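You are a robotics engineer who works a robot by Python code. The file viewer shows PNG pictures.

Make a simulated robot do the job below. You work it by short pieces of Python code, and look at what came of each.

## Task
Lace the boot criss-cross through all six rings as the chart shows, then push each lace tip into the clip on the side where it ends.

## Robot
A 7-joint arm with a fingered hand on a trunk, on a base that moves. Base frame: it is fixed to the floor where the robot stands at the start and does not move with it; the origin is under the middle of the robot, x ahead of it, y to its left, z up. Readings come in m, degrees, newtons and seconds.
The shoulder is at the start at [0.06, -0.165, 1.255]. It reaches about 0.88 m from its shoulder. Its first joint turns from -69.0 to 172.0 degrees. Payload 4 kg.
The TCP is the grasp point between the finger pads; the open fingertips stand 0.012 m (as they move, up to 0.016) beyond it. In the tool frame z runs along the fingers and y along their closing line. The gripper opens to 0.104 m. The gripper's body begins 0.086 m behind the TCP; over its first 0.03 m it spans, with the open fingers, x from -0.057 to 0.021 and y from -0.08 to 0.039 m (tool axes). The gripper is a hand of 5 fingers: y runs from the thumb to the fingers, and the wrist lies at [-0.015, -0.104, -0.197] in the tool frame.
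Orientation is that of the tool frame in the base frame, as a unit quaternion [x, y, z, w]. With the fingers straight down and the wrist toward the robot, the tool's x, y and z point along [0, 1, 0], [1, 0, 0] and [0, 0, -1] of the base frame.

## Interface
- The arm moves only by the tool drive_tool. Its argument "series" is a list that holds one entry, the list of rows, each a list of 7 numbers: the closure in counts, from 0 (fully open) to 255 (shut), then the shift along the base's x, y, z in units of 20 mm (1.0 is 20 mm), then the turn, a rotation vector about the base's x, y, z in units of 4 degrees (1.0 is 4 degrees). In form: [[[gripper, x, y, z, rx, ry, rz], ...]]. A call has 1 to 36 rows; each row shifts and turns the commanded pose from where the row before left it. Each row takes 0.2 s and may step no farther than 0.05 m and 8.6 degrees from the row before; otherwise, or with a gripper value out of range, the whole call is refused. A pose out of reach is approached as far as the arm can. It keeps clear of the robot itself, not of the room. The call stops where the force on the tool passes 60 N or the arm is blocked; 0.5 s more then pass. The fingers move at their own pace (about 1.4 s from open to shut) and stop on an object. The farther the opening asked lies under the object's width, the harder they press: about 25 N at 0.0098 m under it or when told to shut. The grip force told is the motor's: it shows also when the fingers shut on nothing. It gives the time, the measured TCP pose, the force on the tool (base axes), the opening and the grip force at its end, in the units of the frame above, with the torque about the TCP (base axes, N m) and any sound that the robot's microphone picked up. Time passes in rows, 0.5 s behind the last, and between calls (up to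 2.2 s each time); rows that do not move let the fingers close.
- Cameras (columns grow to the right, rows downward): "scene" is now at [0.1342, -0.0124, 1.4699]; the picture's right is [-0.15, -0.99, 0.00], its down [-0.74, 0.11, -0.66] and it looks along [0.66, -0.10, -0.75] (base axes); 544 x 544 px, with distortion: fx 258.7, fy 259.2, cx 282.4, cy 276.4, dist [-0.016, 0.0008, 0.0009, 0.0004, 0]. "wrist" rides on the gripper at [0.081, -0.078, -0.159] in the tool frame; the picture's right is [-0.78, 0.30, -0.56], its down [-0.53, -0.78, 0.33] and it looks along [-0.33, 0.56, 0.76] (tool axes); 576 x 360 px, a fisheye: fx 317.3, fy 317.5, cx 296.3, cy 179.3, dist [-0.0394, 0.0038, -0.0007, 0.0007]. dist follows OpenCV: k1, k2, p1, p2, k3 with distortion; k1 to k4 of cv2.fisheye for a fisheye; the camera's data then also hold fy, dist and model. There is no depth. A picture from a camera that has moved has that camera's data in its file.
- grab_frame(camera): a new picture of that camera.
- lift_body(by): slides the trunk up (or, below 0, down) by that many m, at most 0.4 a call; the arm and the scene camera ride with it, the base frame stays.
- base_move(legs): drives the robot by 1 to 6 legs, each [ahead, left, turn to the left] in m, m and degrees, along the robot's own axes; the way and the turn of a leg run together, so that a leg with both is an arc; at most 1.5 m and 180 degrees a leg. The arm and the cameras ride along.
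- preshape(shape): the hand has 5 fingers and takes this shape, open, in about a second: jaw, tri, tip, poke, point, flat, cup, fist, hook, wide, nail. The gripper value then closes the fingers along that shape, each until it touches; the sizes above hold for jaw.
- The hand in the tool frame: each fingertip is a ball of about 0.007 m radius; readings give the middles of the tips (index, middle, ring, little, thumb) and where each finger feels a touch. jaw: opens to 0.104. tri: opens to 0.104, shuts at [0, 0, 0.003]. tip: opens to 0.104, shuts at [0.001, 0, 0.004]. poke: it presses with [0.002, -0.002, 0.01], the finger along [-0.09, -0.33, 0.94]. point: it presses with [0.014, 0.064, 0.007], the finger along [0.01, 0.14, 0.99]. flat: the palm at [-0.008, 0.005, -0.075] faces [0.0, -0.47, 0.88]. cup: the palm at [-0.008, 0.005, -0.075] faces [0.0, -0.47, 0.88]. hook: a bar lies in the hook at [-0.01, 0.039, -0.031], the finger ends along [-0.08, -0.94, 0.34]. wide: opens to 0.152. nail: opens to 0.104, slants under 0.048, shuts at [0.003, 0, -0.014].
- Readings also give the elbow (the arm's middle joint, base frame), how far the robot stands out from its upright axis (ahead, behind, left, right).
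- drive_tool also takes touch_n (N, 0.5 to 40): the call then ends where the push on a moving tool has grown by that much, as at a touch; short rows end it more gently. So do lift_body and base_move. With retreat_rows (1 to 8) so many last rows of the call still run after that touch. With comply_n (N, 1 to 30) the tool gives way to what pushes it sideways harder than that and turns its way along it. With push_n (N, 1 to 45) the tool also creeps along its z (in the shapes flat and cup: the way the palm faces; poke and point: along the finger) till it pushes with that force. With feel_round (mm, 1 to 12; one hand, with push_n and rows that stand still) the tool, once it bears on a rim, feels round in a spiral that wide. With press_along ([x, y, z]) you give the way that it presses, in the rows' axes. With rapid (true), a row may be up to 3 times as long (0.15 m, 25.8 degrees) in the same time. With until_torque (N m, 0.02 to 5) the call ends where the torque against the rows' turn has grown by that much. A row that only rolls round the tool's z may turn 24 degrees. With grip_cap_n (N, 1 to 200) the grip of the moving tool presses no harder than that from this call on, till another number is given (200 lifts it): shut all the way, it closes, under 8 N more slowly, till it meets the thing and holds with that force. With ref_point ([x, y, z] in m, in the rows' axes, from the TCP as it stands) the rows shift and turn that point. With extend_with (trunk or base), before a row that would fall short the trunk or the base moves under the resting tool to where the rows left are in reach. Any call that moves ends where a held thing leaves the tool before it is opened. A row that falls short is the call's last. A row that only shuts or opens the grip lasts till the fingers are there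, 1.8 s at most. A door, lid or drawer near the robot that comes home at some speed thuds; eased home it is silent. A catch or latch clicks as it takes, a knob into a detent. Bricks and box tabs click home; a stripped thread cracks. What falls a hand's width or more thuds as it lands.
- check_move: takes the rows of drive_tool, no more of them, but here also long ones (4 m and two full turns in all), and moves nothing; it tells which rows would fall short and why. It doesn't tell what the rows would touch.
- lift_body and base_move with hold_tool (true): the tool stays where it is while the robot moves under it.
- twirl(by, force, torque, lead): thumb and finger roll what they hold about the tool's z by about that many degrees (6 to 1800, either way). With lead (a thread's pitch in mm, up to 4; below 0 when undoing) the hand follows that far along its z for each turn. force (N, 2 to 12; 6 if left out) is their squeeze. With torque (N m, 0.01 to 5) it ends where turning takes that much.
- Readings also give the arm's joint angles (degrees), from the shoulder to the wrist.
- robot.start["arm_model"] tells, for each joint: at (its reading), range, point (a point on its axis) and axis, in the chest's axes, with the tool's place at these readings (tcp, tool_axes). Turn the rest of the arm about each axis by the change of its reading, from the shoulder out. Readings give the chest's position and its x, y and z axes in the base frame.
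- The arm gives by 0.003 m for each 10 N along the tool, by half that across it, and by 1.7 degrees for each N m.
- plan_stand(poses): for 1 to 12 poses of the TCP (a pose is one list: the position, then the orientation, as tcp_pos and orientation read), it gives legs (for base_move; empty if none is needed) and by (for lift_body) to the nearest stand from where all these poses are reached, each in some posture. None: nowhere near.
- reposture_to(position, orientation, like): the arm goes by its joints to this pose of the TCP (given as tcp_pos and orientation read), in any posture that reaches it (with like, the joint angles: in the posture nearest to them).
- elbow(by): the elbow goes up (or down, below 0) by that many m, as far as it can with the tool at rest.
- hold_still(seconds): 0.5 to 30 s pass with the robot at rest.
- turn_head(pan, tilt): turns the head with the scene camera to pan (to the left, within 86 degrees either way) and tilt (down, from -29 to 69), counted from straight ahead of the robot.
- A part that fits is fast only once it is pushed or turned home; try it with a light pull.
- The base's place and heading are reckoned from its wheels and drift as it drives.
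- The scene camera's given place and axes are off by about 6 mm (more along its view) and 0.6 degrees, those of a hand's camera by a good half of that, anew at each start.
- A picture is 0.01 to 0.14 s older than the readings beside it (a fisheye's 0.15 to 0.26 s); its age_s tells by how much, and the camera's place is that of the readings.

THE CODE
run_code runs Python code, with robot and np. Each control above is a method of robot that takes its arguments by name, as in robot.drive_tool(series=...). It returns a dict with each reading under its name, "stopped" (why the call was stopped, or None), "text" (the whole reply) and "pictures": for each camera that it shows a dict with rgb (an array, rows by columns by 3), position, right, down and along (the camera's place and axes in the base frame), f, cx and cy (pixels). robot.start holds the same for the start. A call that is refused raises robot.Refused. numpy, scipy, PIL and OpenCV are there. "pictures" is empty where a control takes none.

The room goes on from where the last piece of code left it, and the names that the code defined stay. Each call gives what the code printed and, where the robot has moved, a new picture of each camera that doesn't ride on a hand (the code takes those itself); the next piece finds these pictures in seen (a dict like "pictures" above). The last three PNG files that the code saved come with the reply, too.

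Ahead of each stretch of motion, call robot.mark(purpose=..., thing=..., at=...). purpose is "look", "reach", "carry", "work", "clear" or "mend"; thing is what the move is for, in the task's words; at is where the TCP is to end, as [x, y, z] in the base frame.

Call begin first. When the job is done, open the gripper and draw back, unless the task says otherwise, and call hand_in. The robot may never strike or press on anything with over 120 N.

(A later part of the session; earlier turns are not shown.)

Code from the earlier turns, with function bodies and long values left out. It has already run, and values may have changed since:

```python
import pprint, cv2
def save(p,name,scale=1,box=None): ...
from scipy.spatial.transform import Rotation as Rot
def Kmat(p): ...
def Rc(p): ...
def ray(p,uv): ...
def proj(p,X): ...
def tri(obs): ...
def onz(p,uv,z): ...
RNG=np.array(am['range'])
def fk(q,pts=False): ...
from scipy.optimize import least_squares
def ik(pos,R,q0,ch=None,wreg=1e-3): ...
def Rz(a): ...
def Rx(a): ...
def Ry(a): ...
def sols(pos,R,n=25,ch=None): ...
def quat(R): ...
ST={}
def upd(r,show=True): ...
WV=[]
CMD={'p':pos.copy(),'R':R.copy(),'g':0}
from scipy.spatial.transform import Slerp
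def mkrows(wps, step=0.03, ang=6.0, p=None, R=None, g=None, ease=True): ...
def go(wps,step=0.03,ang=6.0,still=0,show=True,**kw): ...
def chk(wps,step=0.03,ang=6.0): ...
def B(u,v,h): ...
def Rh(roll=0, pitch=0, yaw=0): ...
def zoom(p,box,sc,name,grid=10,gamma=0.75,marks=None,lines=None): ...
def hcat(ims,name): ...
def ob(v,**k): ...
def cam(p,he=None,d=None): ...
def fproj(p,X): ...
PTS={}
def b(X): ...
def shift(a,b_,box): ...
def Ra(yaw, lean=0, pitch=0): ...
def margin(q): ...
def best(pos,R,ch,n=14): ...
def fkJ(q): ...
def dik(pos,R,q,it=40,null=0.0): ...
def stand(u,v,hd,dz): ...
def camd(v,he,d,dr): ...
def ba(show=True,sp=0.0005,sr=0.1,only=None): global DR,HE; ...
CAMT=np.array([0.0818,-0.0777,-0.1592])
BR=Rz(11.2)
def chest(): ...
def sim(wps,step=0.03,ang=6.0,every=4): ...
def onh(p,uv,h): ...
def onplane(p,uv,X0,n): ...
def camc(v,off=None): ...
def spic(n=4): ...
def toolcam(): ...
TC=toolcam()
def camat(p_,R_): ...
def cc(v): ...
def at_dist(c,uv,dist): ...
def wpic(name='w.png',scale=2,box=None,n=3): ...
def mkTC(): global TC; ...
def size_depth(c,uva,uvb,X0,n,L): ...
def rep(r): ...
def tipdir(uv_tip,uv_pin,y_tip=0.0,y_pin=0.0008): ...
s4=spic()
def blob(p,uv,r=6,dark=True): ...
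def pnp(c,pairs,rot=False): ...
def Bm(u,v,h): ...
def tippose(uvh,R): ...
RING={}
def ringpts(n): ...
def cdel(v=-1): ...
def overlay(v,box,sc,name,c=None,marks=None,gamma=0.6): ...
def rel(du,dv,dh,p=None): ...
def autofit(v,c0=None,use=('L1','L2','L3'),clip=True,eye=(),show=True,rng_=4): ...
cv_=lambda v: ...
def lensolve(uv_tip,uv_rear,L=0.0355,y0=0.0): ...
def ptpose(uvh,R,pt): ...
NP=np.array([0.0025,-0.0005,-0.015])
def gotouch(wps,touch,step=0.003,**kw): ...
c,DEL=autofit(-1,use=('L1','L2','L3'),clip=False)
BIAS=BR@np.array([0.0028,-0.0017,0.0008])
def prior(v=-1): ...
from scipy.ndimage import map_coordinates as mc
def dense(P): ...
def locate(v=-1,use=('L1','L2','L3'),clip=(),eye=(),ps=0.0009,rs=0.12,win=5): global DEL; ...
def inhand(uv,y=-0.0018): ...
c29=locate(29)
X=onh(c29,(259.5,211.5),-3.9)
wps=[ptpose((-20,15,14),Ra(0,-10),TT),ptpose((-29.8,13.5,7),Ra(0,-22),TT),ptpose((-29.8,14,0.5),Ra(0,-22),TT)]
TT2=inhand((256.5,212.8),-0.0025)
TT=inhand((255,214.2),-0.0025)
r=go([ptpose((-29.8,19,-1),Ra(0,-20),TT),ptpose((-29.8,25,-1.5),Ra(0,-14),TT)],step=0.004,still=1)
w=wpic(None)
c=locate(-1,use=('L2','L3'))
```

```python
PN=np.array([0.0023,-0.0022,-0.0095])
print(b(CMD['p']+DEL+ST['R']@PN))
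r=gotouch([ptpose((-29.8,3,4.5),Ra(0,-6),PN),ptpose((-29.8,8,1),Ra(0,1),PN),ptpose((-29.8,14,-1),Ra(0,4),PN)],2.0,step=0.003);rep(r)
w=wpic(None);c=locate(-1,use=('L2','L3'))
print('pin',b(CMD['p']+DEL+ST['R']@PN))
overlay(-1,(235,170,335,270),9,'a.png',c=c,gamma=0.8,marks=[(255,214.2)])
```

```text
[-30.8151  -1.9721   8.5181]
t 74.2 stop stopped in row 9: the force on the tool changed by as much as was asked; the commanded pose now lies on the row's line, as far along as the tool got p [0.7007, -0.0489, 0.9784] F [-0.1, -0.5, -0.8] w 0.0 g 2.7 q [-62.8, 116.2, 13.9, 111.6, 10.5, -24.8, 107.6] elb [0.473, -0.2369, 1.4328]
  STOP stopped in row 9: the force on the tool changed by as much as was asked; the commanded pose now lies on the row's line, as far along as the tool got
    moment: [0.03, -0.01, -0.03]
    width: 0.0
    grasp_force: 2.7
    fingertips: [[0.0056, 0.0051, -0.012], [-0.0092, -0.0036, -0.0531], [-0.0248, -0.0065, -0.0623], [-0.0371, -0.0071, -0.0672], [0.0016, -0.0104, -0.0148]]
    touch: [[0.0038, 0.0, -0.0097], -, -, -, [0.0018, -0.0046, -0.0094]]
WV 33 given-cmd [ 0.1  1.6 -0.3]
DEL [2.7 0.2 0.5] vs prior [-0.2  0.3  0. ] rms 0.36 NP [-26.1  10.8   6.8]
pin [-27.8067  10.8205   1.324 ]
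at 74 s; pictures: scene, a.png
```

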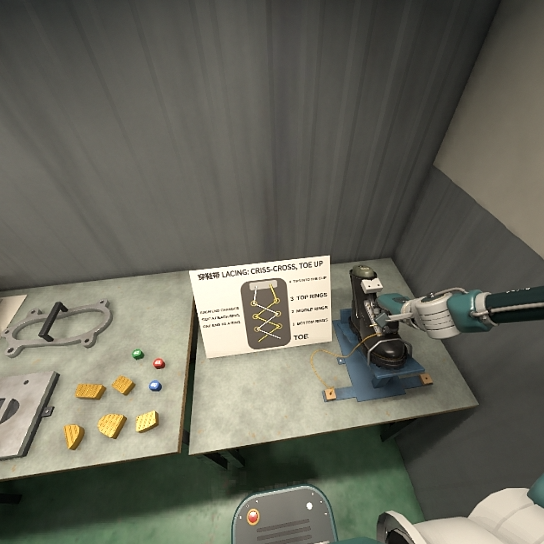

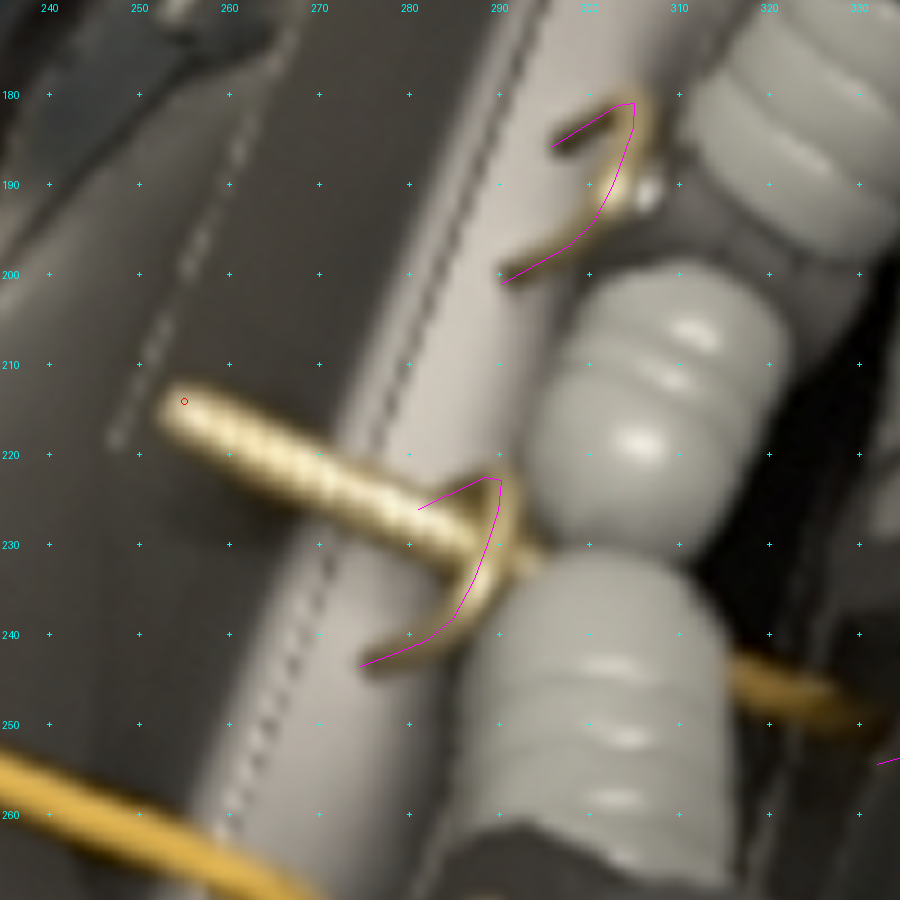

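```python
r=go([(rel(-1.2,0,-3),None,None),(None,None,222)],still=1);rep(r)
robot.mark(purpose='reach',thing='the lace tip beyond the bottom left ring',at=ptpose((-30,30,0),Ra(0,0),NP)[0].tolist())
r=go([(rel(0,-1,16),None,None),ptpose((-29.8,30,19),Ra(0,0),NP),ptpose((-29.8,30,8),Ra(0,0),NP)],step=0.01,still=2);rep(r)
w=wpic(None);c=locate(-1,use=('L2','L3'))
overlay(-1,(255,170,355,280),9,'a.png',c=c,gamma=0.8,marks=[fproj(TC,NP)[0]])
```

```text
t 75.8 stop None p [0.6974, -0.0479, 0.9763] F [-0.1, -0.1, 0.0] w 0.0156 g 0.1 q [-63.6, 115.5, 14.5, 111.3, 9.8, -24.3, 107.8] elb [0.4717, -0.2375, 1.4274]
  err mm [-1.1  2.2  1.4] deg [-0.98 -0.08 -0.16]
    mean force: [-0.06, 0.04, -0.22]
    moment: [-0.02, -0.03, -0.01]
    width: 0.0156
    grasp_force: 0.1
    fingertips: [[0.0029, 0.0152, -0.013], [-0.0092, -0.004, -0.0469], [-0.0253, -0.0072, -0.0565], [-0.0361, -0.0082, -0.0622], [0.0027, -0.0145, -0.0145]]
t 77.4 stop None p [0.6943, -0.0316, 0.9787] F [0.5, -0.3, 0.0] w 0.0153 g 0.1 q [-65.1, 119.0, 16.1, 115.0, 10.8, -32.5, 108.2] elb [0.4843, -0.2263, 1.434]
  err mm [ 1.9  0.7 -0.5] deg [-1.02 -0.34 -0.  ]
    mean force: [0.08, 0.22, 0.1]
    moment: [-0.01, -0.02, 0.0]
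    width: 0.0153
    grasp_force: 0.1
    fingertips: [[0.0029, 0.0152, -0.013], [-0.0092, -0.004, -0.0469], [-0.0253, -0.0072, -0.0565], [-0.0361, -0.0082, -0.0622], [0.0027, -0.0145, -0.0145]]
WV 34 given-cmd [ 0.9 -0.  -1.4]
DEL [ 2.3 -5.3 -1. ] vs prior [-1.4 -3.5 -0.3] rms 1.14 NP [-30.2  24.9   6.5]
at 77 s; pictures: scene, a.png
```

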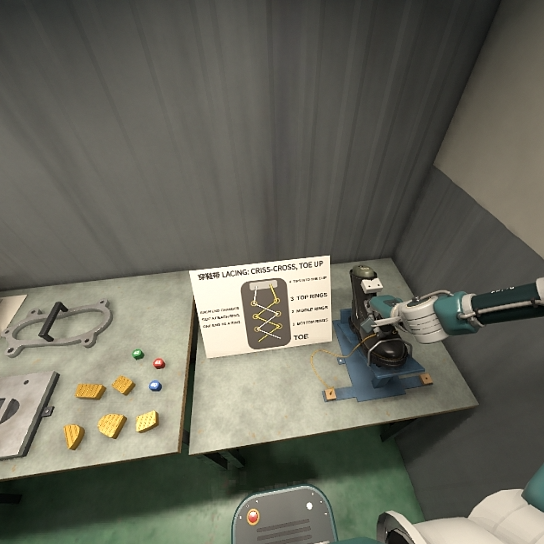

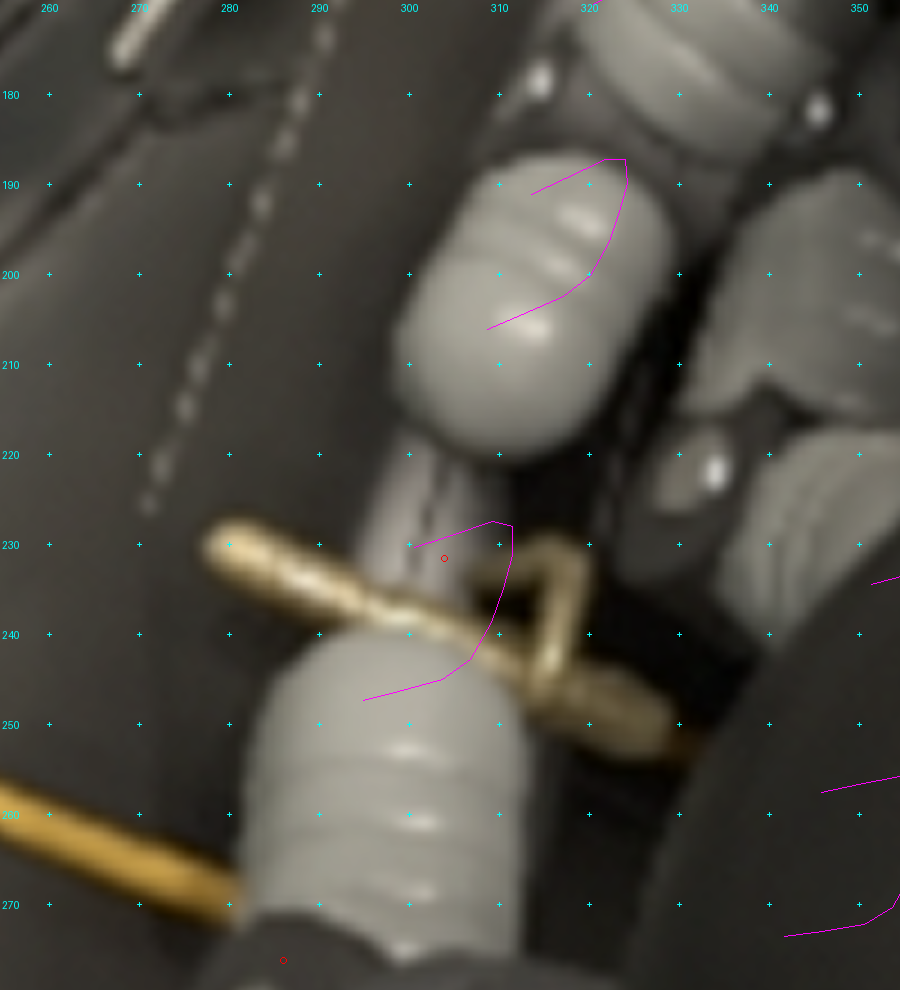

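```python
CMD['R']=Ra(0,-1)
c=locate(-1,use=(),eye=[('L1b',(307.5,232.8)),('L1t',(317.3,238))])
T=onh(c,(277,229.3),-3.9);A=onh(c,(329,251),-3.7);print(b(T),b(A),np.linalg.norm(T-A))
t_,a_=b(T),b(A);vv=29.5;uu=np.interp(vv,[a_[1],t_[1]],[a_[0],t_[0]])
r=go([ptpose((uu+1.2,vv,-0.8),Ra(0,0),NP)],step=0.004,still=1);rep(r)
w=wpic(None);a=zoom(w,(265,185,345,275),7,None,gamma=0.8,marks=[fproj(TC,NP)[0],fproj(TC,np.array([0.0025,-0.0018,-0.0118]))[0]])
a.save('a.png')
```

```text
DEL [ 2.1 -0.8 -2.1] vs prior [-1.6  0.9 -1.5] rms 0.45 NP [-30.5  29.3   5.4]
[-33.5422  41.3916  -3.9   ] [-28.1306   1.8674  -3.7   ] 0.0398934528159698
t 78.2 stop None p [0.6918, -0.0306, 0.9725] F [-1.1, 0.3, 0.1] w 0.0153 g 0.1 q [-66.7, 118.4, 17.2, 114.3, 9.8, -31.6, 108.8] elb [0.4827, -0.226, 1.4253]
  err mm [-0.3  1.3 -0.5] deg [-0.07 -0.09 -0.08]
    moment: [0.0, 0.0, 0.05]
    width: 0.0153
    grasp_force: 0.1
    fingertips: [[0.0029, 0.0152, -0.013], [-0.0092, -0.004, -0.0469], [-0.0253, -0.0072, -0.0565], [-0.0361, -0.0082, -0.0622], [0.0027, -0.0145, -0.0145]]
WV 35 given-cmd [ 0.1  0.5 -1.2]
at 78 s; pictures: scene, a.png
```

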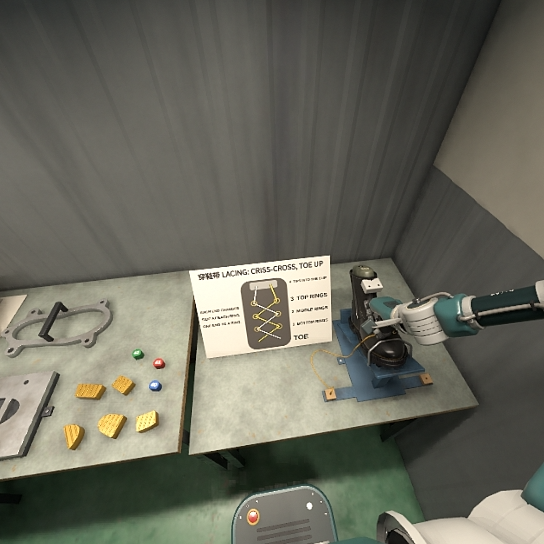

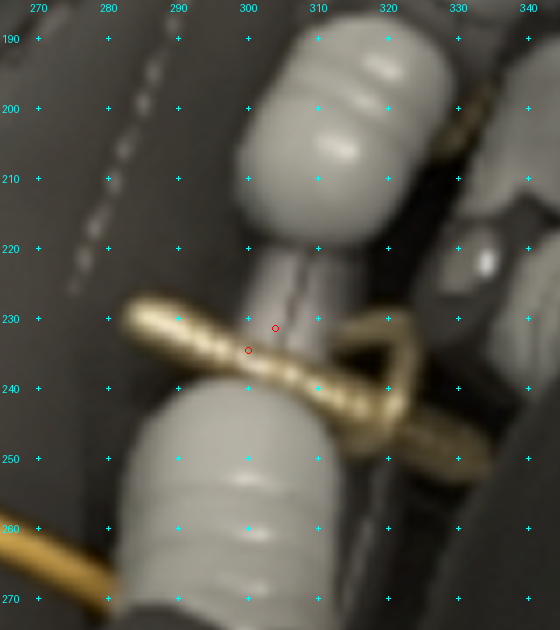

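```python
r=go([(rel(-0.5,0,-0.7),None,None),(None,None,255)],still=3,grip_cap_n=3);rep(r)
w=wpic(None);a=zoom(w,(265,185,345,275),6,None,gamma=0.8,marks=[fproj(TC,NP)[0]])
robot.mark(purpose='work',thing='the lace through the bottom left ring',at=rel(0,60,12).tolist())
r=go([(rel(0,10,1),None,None,0.005),(rel(0,22,3),None,None,0.008),(rel(0,60,12),None,None,0.015)],still=1);rep(r)
w=wpic()
s6=spic(4)
hcat([a,zoom(w,(265,185,345,275),6,None,gamma=0.8,marks=[fproj(TC,NP)[0]])],'a.png')
zoom(s6,(350,290,440,380),11,'b.png',gamma=0.7)
```

```text
t 79.8 stop None p [0.6925, -0.031, 0.9721] F [0.1, 0.9, 0.2] w 0.0001 g 2.8 q [-66.9, 118.3, 17.3, 114.3, 9.6, -31.7, 108.8] elb [0.4864, -0.2289, 1.4243]
  err mm [ 0.9  1.  -0.2] deg [-0.07 -0.09 -0.08]
    mean force: [0.14, 0.02, 0.51]
    moment: [-0.03, 0.02, -0.02]
    width: 0.0001
    grasp_force: 2.8
    fingertips: [[0.0046, 0.0035, -0.0136], [-0.0076, -0.0047, -0.0515], [-0.025, -0.0076, -0.0592], [-0.0349, -0.0082, -0.0651], [0.0026, -0.0104, -0.0149]]
    touch: [[0.0022, -0.0016, -0.0084], -, -, -, [0.0049, -0.0052, -0.009]]
WV 36 given-cmd [-0.6  0.9 -2.4]
t 81.9 stop None p [0.6794, 0.0288, 0.9826] F [0.6, 0.4, 0.2] w 0.0001 g 2.7 q [-66.7, 130.7, 16.1, 119.8, 8.9, -39.6, 122.1] elb [0.5271, -0.1745, 1.4479]
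  err mm [-0.5  2.  -1.7] deg [-0.07 -0.09 -0.08]
    moment: [0.01, -0.02, -0.01]
    width: 0.0001
    grasp_force: 2.7
    fingertips: [[0.0046, 0.0035, -0.0136], [-0.0082, -0.0037, -0.0515], [-0.0254, -0.0065, -0.0596], [-0.036, -0.008, -0.0652], [0.0026, -0.0104, -0.0149]]
    touch: [[0.0012, -0.0009, -0.0085], -, -, -, [0.002, -0.0042, -0.0088]]
WV 37 given-cmd [ 0.8  0.8 -1.5]
at 83 s; pictures: scene, w.png, a.png, b.png
```

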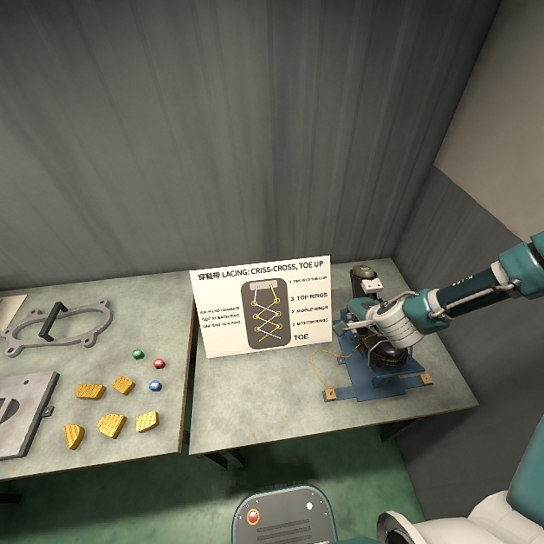

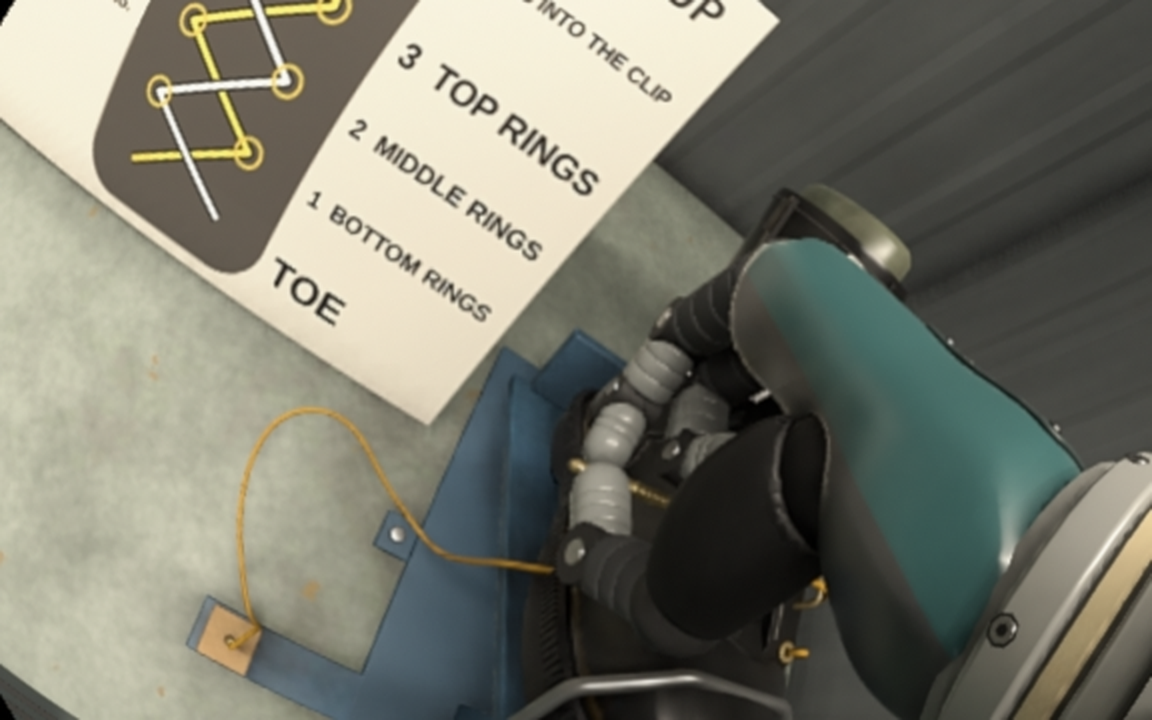

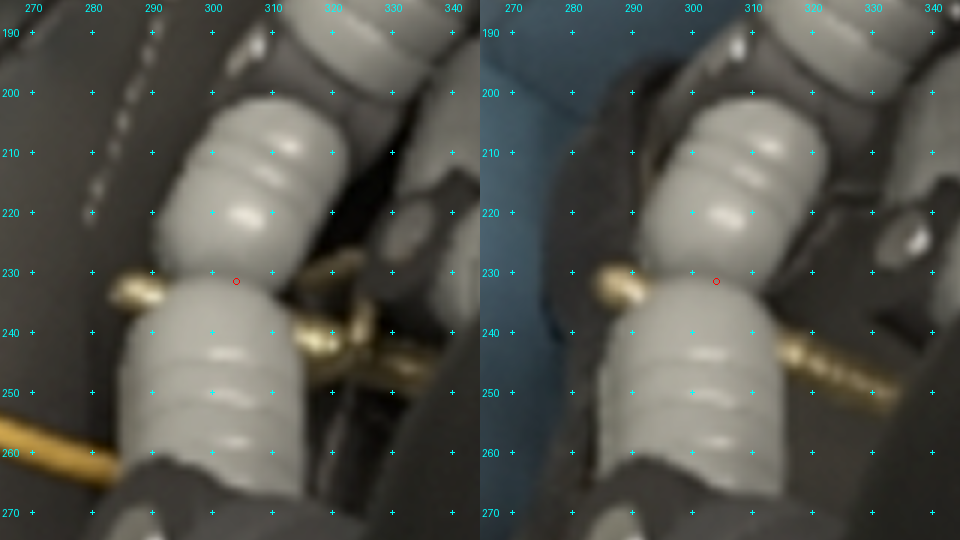

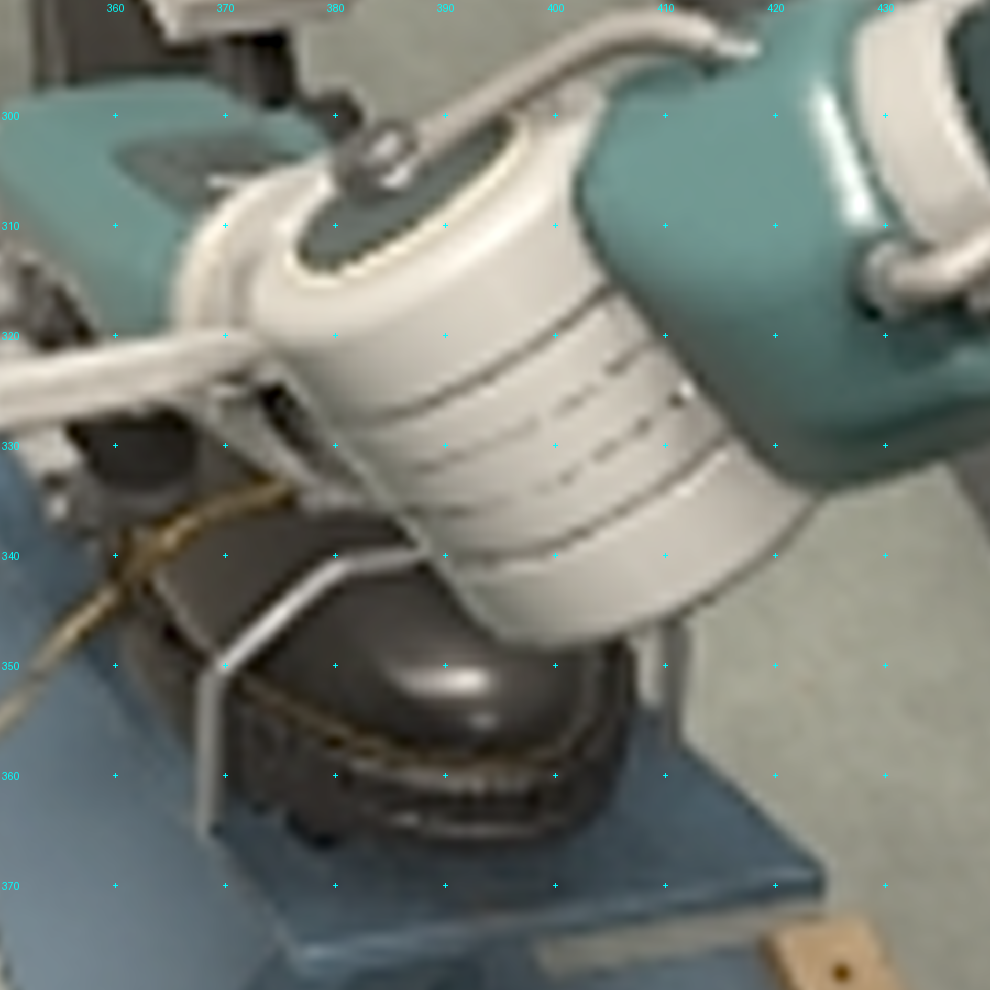

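```python
c=locate(-1,use=())
hcat([overlay(-1,(375,270,435,345),10,None,c=c,gamma=0.7),zoom(w,(375,270,435,345),10,None,gamma=0.7,grid=0)],'a.png')
```

```text
DEL [ 3.6 -0.9 -0.7] vs prior [0. 0. 0.] rms 0.00 NP [-29.7  89.5  11.9]
at 83 s; pictures: a.png
```

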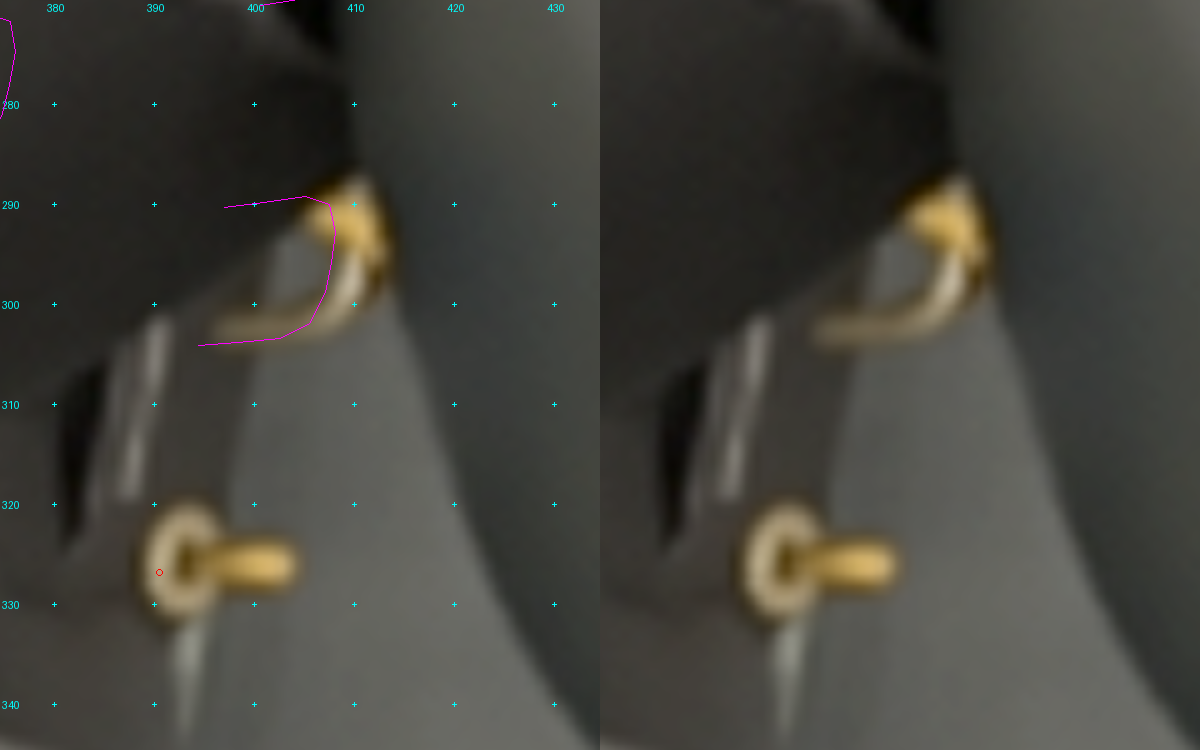

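```python
chk([(rel(25,200,10),None,None),(rel(45,400,10),None,None)])
chk([(rel(25,200,100),None,None),(rel(45,350,200),None,None)])
# length of the left lace from the pictures
def curve_len(P): return np.linalg.norm(np.diff(P,axis=0),axis=1).sum()
tab=[(103,232),(95,212),(85,187),(75,173),(62,168.5),(48,174),(36,188),(29,208),(27,230),(26,255)]
P=np.array([onz(cv_(1),uv,PTS['screw'][2]) for uv in tab]);print(curve_len(P),b(P[0]),b(P[-1]))
```

```text
14 would fall short: row 3, 4, 5, 6, 7, 8, 9, 10, 11, 12, 13, 14 (row 3: joint 1, 2 at its end (1 is at the shoulder); short by 0.031 m and 0.0 degrees; another posture of the arm reaches the last pose; with extend_with the robot looks for a place from which the rows are in reach)
fingertips at the last pose, as now bent (base frame): [[0.651, 0.433, 1.006], [0.646, 0.42, 1.045], [0.646, 0.403, 1.054], [0.648, 0.392, 1.06], [0.638, 0.429, 1.008]]
15 would fall short: row 7, 8, 9, 10, 11, 12, 13, 14, 15 (row 7: joint 1, 2 at its end (1 is at the shoulder); short by 0.027 m and 0.0 degrees; another posture of the arm reaches the last pose; with extend_with the robot looks for a place from which the rows are in reach)
fingertips at the last pose, as now bent (base frame): [[0.66, 0.384, 1.197], [0.654, 0.371, 1.236], [0.655, 0.354, 1.244], [0.657, 0.343, 1.25], [0.647, 0.38, 1.199]]
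0.23761127612067617 [ -27.4476   74.6941 -205.402 ] [-111.0678  149.515  -205.402 ]
at 84 s; pictures: scene
```

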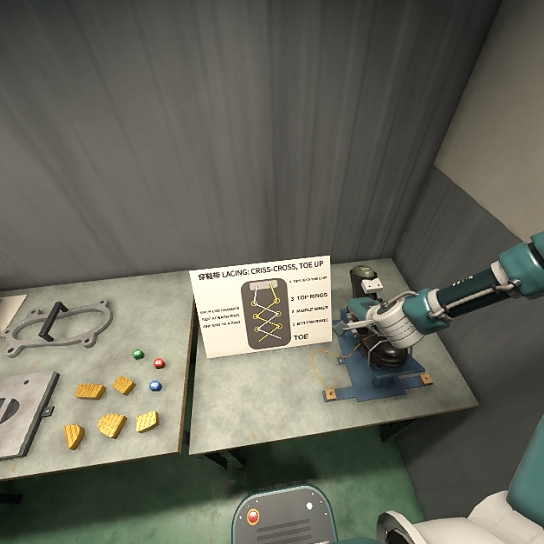

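```python
def ikfam(pos,R,n=40,seed=1):
    o,Rb_=chest();out=[];g=np.random.default_rng(seed)
    for i in range(n):
        q,e,P=dik(Rb_.T@(pos-o),Rb_.T@R,g.uniform(RNG[:,0],RNG[:,1]),60)
        if e<5e-4: out.append(q)
    return out
def jpath(qa,qb,n=11):
    o,Rb_=chest();out=[]
    for t in np.linspace(0,1,n):
        p,R,J,P=fkJ(qa+(qb-qa)*t);out.append((o+Rb_@p,Rb_@R,o+P@Rb_.T))
    return out
def jeval(qa,qb,pa,pb,Ra_,Rb2):
    J=jpath(qa,qb);d=(pb-pa)/max(np.linalg.norm(pb-pa),1e-6)
    dev=max(np.linalg.norm((p-pa)-d*np.clip((p-pa)@d,0,np.linalg.norm(pb-pa))) for p,_,_ in J)
    sl=Slerp([0,1],Rot.from_matrix([Ra_,Rb2]))
    an=max(np.degrees((Rot.from_matrix(R)*sl(t).inv()).magnitude()) for t,(_,R,_) in zip(np.linspace(0,1,len(J)),J))
    return dev,an,min(b(p)[2] for p,_,_ in J)
pa=rel(5,20,80);o,Rb_=chest()
qa,e,_=dik(Rb_.T@(pa-o),Rb_.T@CMD['R'],ST['q'],30);print(qa,e)
for pb in [Bm(-20,150,110),Bm(-10,250,110)]:
    res=[(jeval(qa,q,pa,pb,CMD['R'],CMD['R']),np.round(q),margin(q)) for q in ikfam(pb,CMD['R'],80) if q[2]<-20 or q[0]>0]
    for x in sorted(res,key=lambda x:x[0][0])[:6]: print(np.round(x[0],3),x[1],round(x[2]))
    print()
```

```text
[-49.6195 135.6464  11.0522 126.8323  23.0553 -36.7958 117.3349] 1.1600042513766526e-10
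[  0.069 178.538  77.639] [  28.   54.  -34.  129. -145.   85. -130.] 15
[  0.07  177.629  77.639] [  27.   53.  -32.  129. -145.   86. -132.] 15
[  0.073 174.608  77.639] [  22.   47.  -25.  129. -148.   90. -137.] 15
[  0.079 170.929  77.639] [  18.   39.  -17.  129. -152.   94. -145.] 12
[  0.084 173.993  77.639] [  47.   63.  -57.  129. -141.   77. -119.] 15
[  0.085 166.921  77.639] [  15.   31.  -11.  129. -157.   98. -153.] 7

[  0.067 173.251  74.955] [  27.   26.  -32.  126. -164.  103. -139.] 0
[  0.067 173.248  74.958] [  27.   26.  -32.  126. -164.  103. -139.] 0
[  0.068 177.463  75.872] [  32.   32.  -39.  126. -159.  100. -131.] 5
[  0.069 179.5    76.99 ] [  37.   36.  -45.  126. -156.   98. -126.] 8
[  0.07  177.461  77.363] [  40.   38.  -49.  126. -153.   96. -122.] 11
[  0.071 173.572  77.639] [  46.   42.  -57.  126. -150.   93. -116.] 14
at 84 s; pictures: none, as the robot has not moved
```

```python
def fam(pos,R,q0,n=25,dq3=None):
    # follow the elbow's self-motion from q0 in both directions
    o,Rb_=chest();pp=Rb_.T@(pos-o);RR=Rb_.T@R;q,e,_=dik(pp,RR,np.array(q0,float),80);out=[q] if e<5e-4 else []
    if not out: return out
    for sg in (1,-1):
        qq=q.copy();prev=None
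        for i in range(n):
            N=np.linalg.svd(fkJ(qq)[2])[2][-1]
            N=N*np.sign(N@prev) if prev is not None else N*sg
            prev=N;qq,e,_=dik(pp,RR,qq+N*10,20)
            if e>5e-4 or margin(qq)<1: break
            out.append(qq)
    return out
for pb in [Bm(-25,100,100),Bm(-20,150,110),Bm(-10,250,110)]:
    res=[(jeval(qa,q,pa,pb,CMD['R'],CMD['R']),np.round(q),margin(q)) for q in fam(pb,CMD['R'],[60,60,-75,125,40,-70,60])]
    for x in sorted(res,key=lambda x:x[0][1])[:12:2]: print(np.round(x[0],3),x[1],round(x[2]))
    print()
```

```text
[ 0.15  21.73  77.639] [ 18.  60. -24. 127.  39. -78.  45.] 17
[ 0.149 21.96  77.639] [ 14.  55. -18. 127.  37. -81.  40.] 17
[ 0.151 22.468 77.639] [ 12.  50. -13. 127.  36. -85.  36.] 17
[ 0.154 23.212 77.639] [ 10.  44.  -8. 127.  33. -88.  30.] 17
[ 0.158 24.149 77.639] [  9.  38.  -4. 127.  31. -91.  25.] 17
[ 0.178 25.08  77.639] [ 51.  74. -65. 127.  42. -65.  60.] 17

[ 0.165 25.649 77.639] [ 23.  48. -26. 129.  33. -89.  44.] 15
[ 0.165 25.821 77.639] [ 20.  43. -21. 129.  30. -92.  39.] 15
[ 0.167 26.184 77.639] [ 17.  38. -16. 129.  27. -95.  34.] 15
[ 0.17  26.72  77.639] [ 16.  32. -12. 129.  24. -98.  28.] 15
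[ 0.173 27.419 77.639] [  15.   26.   -8.  129.   21. -100.   23.] 15
[ 0.178 28.278 77.639] [  14.   21.   -5.  129.   17. -102.   17.] 13

[ 0.181 30.75  48.348] [  23.   18.  -25.  126.    9. -105.   32.] 10
[ 0.18  30.89  49.747] [  25.   23.  -29.  126.   13. -104.   38.] 11
[ 0.18  31.167 51.272] [  28.   27.  -34.  126.   17. -102.   43.] 13
[ 0.18  31.571 52.821] [  32.   31.  -39.  126.   21. -100.   49.] 15
[ 0.181 32.096 54.285] [ 36.  35. -44. 126.  24. -98.  54.] 17
[ 0.182 32.732 55.559] [ 41.  39. -50. 126.  27. -96.  58.] 18
at 84 s; pictures: none, as the robot has not moved
```

```python
for lean,vv,hh in [(35,100,70),(45,110,90),(50,100,90),(55,110,120)]:
    Rr=Ra(0,lean);pp=Bm(-25,vv,hh)
    q=ST['q'].copy()
    for t in np.linspace(0,1,10): q,e,P=dik(Rb_.T@(CMD['p']+(pp-CMD['p'])*t-o),Rb_.T@Ra(0,lean*t),q,20)
    res=[(jeval(q,q2,pp,pp,Rr,Rr),np.round(q2),margin(q2)) for s_ in ([60,75,-85,110,60,-30,40],[60,75,-85,110,-60,30,140]) for q2 in fam(pp,Rr,s_)]
    print(lean,vv,hh,np.round(q),e)
    for x in sorted([x for x in res if x[1][1]<88],key=lambda x:x[0][0])[:9:3]: print('    ',np.round(x[0],3),x[1],round(x[2]))
```

```text
35 100 70 [-56. 108.  16. 113.   6.   0. 126.] 5.653727342581524e-10
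     [ 0.09  15.84  66.941] [ 11.  79. -34. 113.  82. -26.  34.] 31
     [ 0.092 15.377 67.205] [ 24.  81. -49. 113.  83. -22.  35.] 31
     [ 0.095 15.4   67.084] [ 37.  83. -64. 113.  84. -20.  36.] 31
45 110 90 [-60. 103.  23. 111.   7.   8. 127.] 4.202642619989837e-11
     [ 0.071  9.28  86.403] [  93.   83. -125.  111.  -42.   11.  172.] 0
     [ 0.071  9.789 85.445] [  99.   82. -131.  111.  -37.   10.  168.] 4
     [ 0.091 17.392 81.736] [ 22.  82. -48. 111. 112. -18.  13.] 33
50 100 90 [-66. 101.  29. 107.  12.  15. 124.] 0.0012911042723325334
     [ 0.048  4.226 90.008] [ 21.  83. -49. 107. -43.  19. 170.] 2
     [ 0.054  5.427 90.008] [ 40.  84. -69. 107. -34.  17. 164.] 8
     [ 0.058  6.544 89.19 ] [ 59.  84. -90. 107. -27.  16. 157.] 15
55 110 120 [-59. 100.  24. 109.  13.  18. 127.] 4.300225888286123e-10
     [  0.036   3.061 120.008] [ 14.  83. -39. 109. -37.  21. 169.] 3
     [  0.041   4.166 120.008] [ 33.  85. -60. 109. -29.  20. 163.] 9
     [  0.046   5.179 119.616] [ 53.  86. -81. 109. -23.  19. 158.] 14
at 84 s; pictures: none, as the robot has not moved
```

```python
pp=Bm(-25,105,95);Rr=Ra(0,42)
robot.mark(purpose='work',thing='the lace through the bottom left ring',at=Bm(0,400,120).tolist())
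r=go([(Bm(-28,100,45),Ra(0,22),None),(pp,Rr,None)],step=0.02);rep(r)
p2=Bm(-20,135,115);R2=Ra(0,35)
res=[(jeval(ST['q'],q2,pp,p2,Rr,R2),q2,margin(q2)) for q2 in fam(p2,R2,[30,75,-55,113,83,-22,35])]
res=sorted([x for x in res if x[1][1]<85 and x[2]>25],key=lambda x:x[0][0]);print(np.round(res[0][0],3),np.round(res[0][1]))
for p_,R_,P_ in jpath(ST['q'],res[0][1],7): print(np.round(b(p_)),np.round(b(P_[3])))
```

```text
t 85.7 stop None p [0.6833, 0.0467, 1.0821] F [0.1, 0.3, -0.6] w 0.0001 g 4.0 q [-51.3, 105.3, 14.3, 112.8, 11.5, 6.4, 123.9] elb [0.4192, -0.2753, 1.4194]
  err mm [-0.9  1.5  0.5] deg [ 0.03  0.14 -0.02]
    moment: [-0.02, -0.01, -0.04]
    width: 0.0001
    grasp_force: 4.0
    fingertips: [[0.0046, 0.0035, -0.0136], [-0.0082, -0.0037, -0.0515], [-0.0254, -0.0065, -0.0596], [-0.036, -0.008, -0.0652], [0.0026, -0.0104, -0.0149]]
    touch: [[0.0006, -0.0011, -0.0079], -, -, -, [0.0023, -0.0045, -0.0085]]
Traceback (most recent call last):
  File "code69", line 7, in <module>
    res=sorted([x for x in res if x[1][1]<85 and x[2]>25],key=lambda x:x[0][0]);print(np.round(res[0][0],3),np.round(res[0][1]))
                                                                                               ~~~^^^
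IndexError: list index out of range
at 86 s; pictures: scene
```

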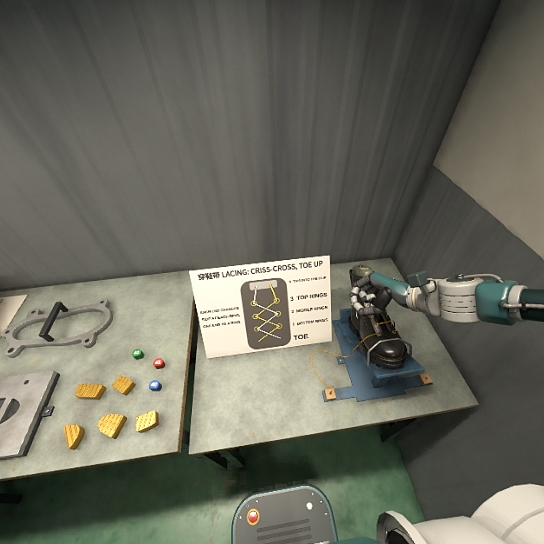

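```python
res=[(jeval(ST['q'],q2,pp,p2,Rr,R2),q2,margin(q2)) for q2 in fam(p2,R2,[30,75,-55,113,83,-22,35])]
res=sorted([x for x in res if x[1][1]<85],key=lambda x:x[0][0])
for x in res[:10:2]: print(np.round(x[0],3),np.round(x[1]),round(x[2]))
for p_,R_,P_ in jpath(ST['q'],res[3][1],7): print(np.round(b(p_)),np.round(b(P_[3])))
w=wpic();s6=spic(4);zoom(s6,(340,280,440,380),10,'b.png',gamma=0.7)
```

```text
[ 0.074 17.381 94.742] [ 114.   79. -140.  119.   70.  -16.   61.] 7
[ 0.074 16.802 94.742] [ 34.  81. -52. 119.  73. -30.  50.] 25
[ 0.075 16.735 94.742] [ 41.  81. -60. 119.  73. -28.  51.] 25
[ 0.076 17.82  94.742] [ 16.  76. -30. 119.  73. -35.  47.] 25
[ 0.077 16.774 94.742] [ 54.  82. -74. 119.  73. -26.  52.] 25
[-26. 106.  95.] [-348. -161.  431.]
[ -7.  69. 110.] [-377. -168.  426.]
[  1.  45. 116.] [-400. -172.  411.]
[  2.  38. 115.] [-413. -174.  389.]
[ -1.  53. 111.] [-416. -173.  363.]
[ -8.  87. 110.] [-408. -170.  339.]
[-20. 135. 115.] [-389. -164.  318.]
WV 38 given-cmd [-1.   1.7 -0.5]
at 86 s; pictures: w.png, b.png
```

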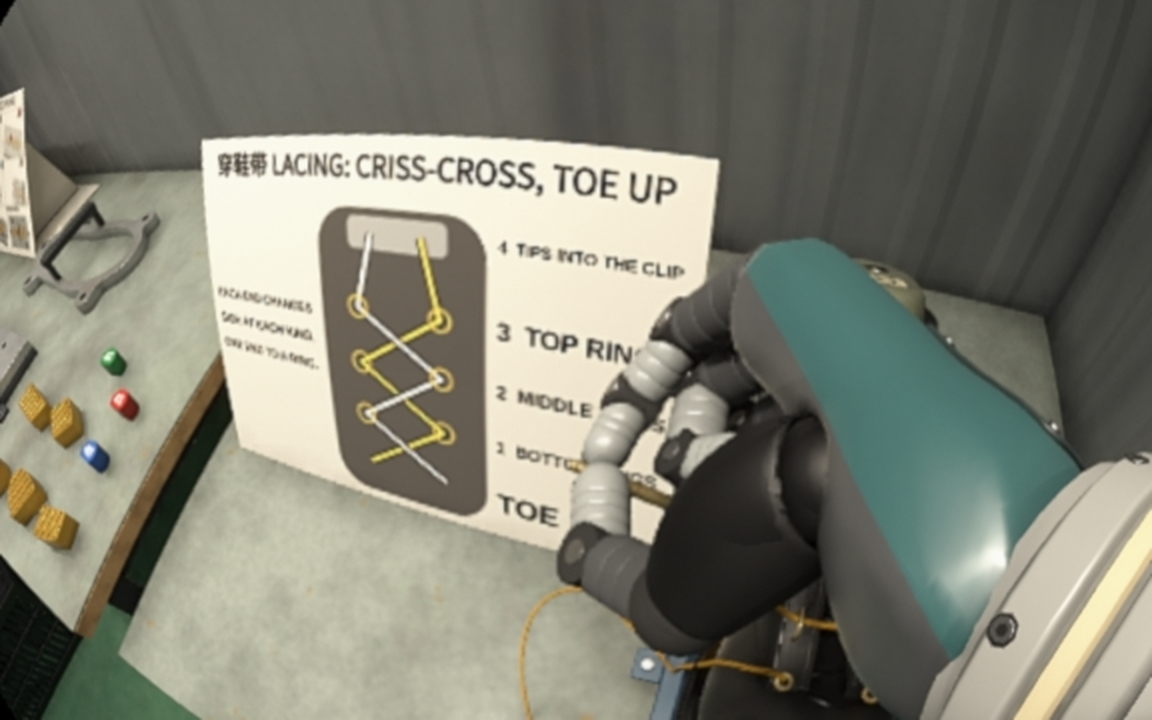

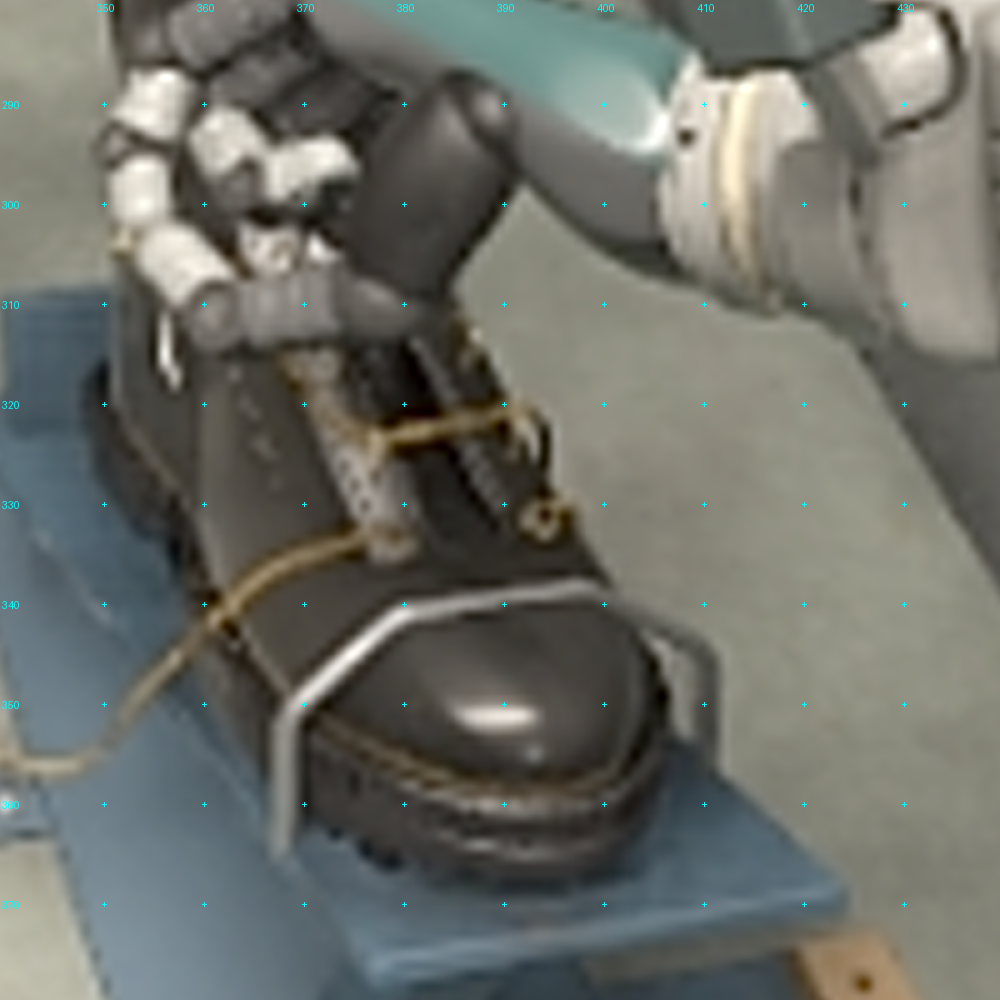

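```python
def repo(p,R,q):
    r=upd(robot.reposture_to(position=np.array(p).tolist(),orientation=quat(R),like=np.array(q).tolist()));CMD.update(p=np.array(p),R=R);return r
r=repo(p2,R2,[41,81,-60,119,73,-28,51]);rep(r)
wps=[(Bm(5,230,100),Ra(0,22),None),(Bm(20,330,90),Ra(0,14),None)]
chk(wps)
if 'touch' in r['text']:
    r=go(wps,step=0.022,still=1);rep(r)
s6=spic(4);zoom(s6,(340,280,440,380),10,'b.png',gamma=0.7)
```

```text
t 90.1 stop None p [0.6833, 0.0758, 1.1028] F [0.4, 0.0, 0.5] w 0.0001 g 2.6 q [37.8, 81.6, -56.3, 119.7, 74.2, -28.6, 50.4] elb [0.3833, -0.287, 1.3266]
    moment: [0.0, -0.03, -0.03]
    width: 0.0001
    grasp_force: 2.6
    fingertips: [[0.0046, 0.0035, -0.0136], [-0.0082, -0.0037, -0.0515], [-0.0254, -0.0065, -0.0596], [-0.036, -0.008, -0.0652], [0.0018, -0.0088, -0.0145]]
    touch: [[0.0026, -0.0013, -0.0081], -, -, -, [0.0021, -0.0041, -0.0092]]
8 every row is in reach
fingertips at the last pose, as now bent (base frame): [[0.688, 0.276, 1.09], [0.685, 0.254, 1.125], [0.685, 0.235, 1.129], [0.688, 0.224, 1.132], [0.676, 0.271, 1.092]]
t 92.9 stop None p [0.6824, 0.2751, 1.0767] F [0.2, 0.0, 0.6] w 0.0001 g 2.5 q [51.3, 37.6, -65.5, 117.7, 31.4, -77.7, 75.5] elb [0.527, -0.1124, 1.2073]
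  err mm [-2.3  0.4  0.1] deg [ 0.2  -0.03 -0.17]
    moment: [-0.01, -0.02, -0.02]
    width: 0.0001
    grasp_force: 2.5
    fingertips: [[0.0046, 0.0035, -0.0136], [-0.0082, -0.0037, -0.0515], [-0.0254, -0.0065, -0.0596], [-0.036, -0.008, -0.0652], [0.0018, -0.0088, -0.0145]]
    touch: [[0.001, -0.001, -0.0081], -, -, -, [0.0018, -0.0044, -0.0084]]
at 93 s; pictures: scene, b.png
```

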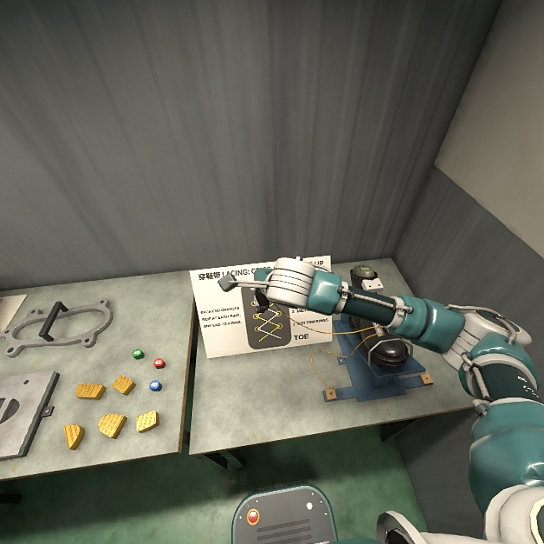

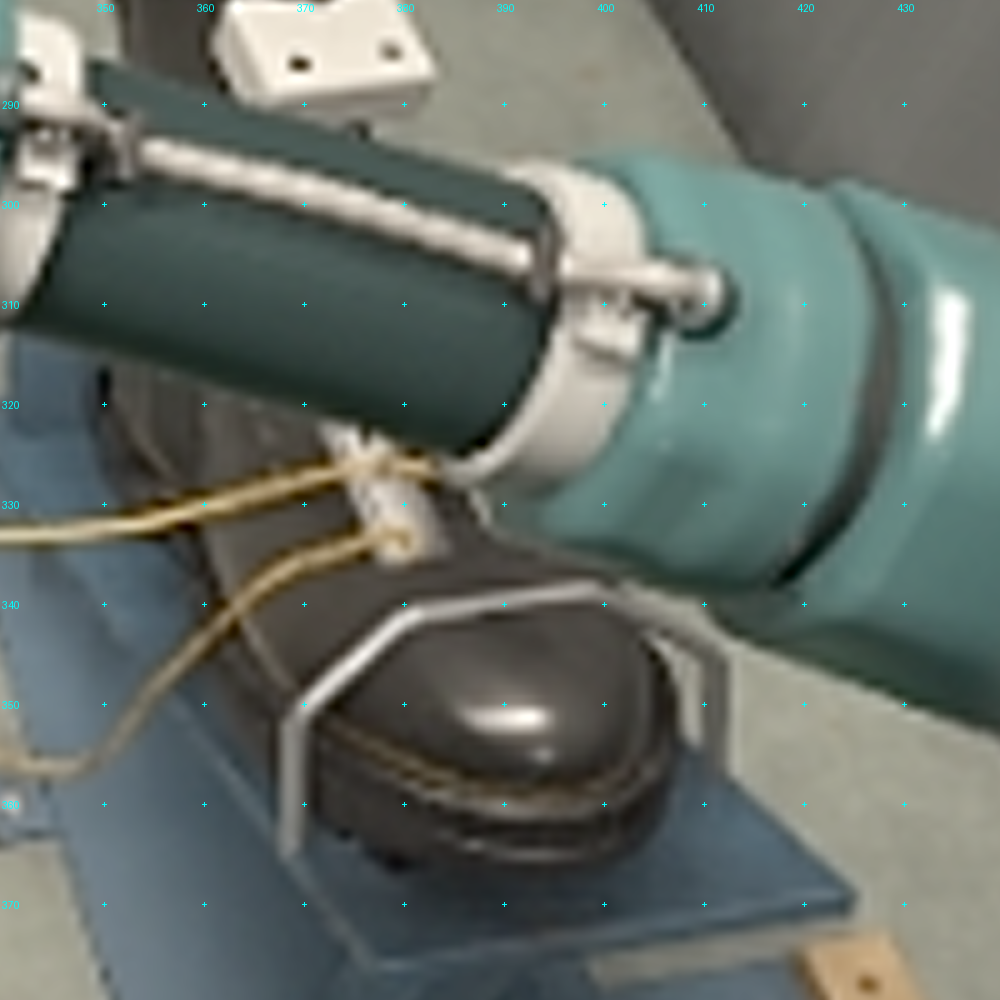

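```python
r=go([(Bm(25,440,90),Ra(0,10),None)],step=0.02,still=2);rep(r)
s6=spic(4)
def scam(s):
    q=dict(s);q['position']=s['position']+SCD[:3];Rr=Rot.from_rotvec(SCD[3:]).as_matrix()
    for k in ['right','down','along']: q[k]=Rr@s[k]
    return q
sc,_=pnp(s4,[('CL',blob(s4,(368.6,285),2)),('CR',blob(s4,(378,284),2)),('EL',(378.7,333.5)),('ER',(393.7,331.8)),('hL',(329.7,392.8)),('screw',(340,359.6))],rot=0.6)
SCD=np.r_[sc['position']-s4['position'],Rot.from_matrix(Rc(sc)@Rc(s4).T).as_rotvec()]
def pullview(ring,name='b.png',box=None,sc_=5):
    s=spic(4);c=scam(s);a=proj(c,ST['p']+ST['R']@PN);e=proj(c,RING[ring].mean(0))
    if box is None: box=(min(a[0],e[0])-20,min(a[1],e[1])-25,max(a[0],e[0])+45,max(a[1],e[1])+45)
    print('span',np.linalg.norm(ST['p']+ST['R']@PN-RING[ring].mean(0)))
    zoom(s,box,sc_,name,gamma=0.8,lines=[[a,e]],grid=20);return s
s6=pullview('L1')
```

```text
t 94.9 stop None p [0.668, 0.3839, 1.0766] F [-0.8, 0.2, 0.9] w 0.0001 g 2.6 q [56.6, 17.7, -71.6, 106.1, 26.1, -87.2, 79.4] elb [0.5566, 0.0032, 1.1986]
  err mm [-0.2  0.3 -0. ] deg [0.34 0.11 0.05]
    mean force: [-0.37, 0.2, 0.09]
    moment: [0.01, 0.03, -0.01]
    width: 0.0001
    grasp_force: 2.6
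    fingertips: [[0.0046, 0.0035, -0.0136], [-0.0082, -0.0037, -0.0515], [-0.0254, -0.0065, -0.0596], [-0.036, -0.008, -0.0652], [0.0018, -0.0088, -0.0145]]
    touch: [[0.0014, -0.0003, -0.0086], -, -, -, [0.0025, -0.0046, -0.009]]
pnp shift [ 0.1 -0.3  9.4] [0.33 0.07 0.31] rms px 0.26
span 0.43557404395418364
at 95 s; pictures: scene, b.png
```

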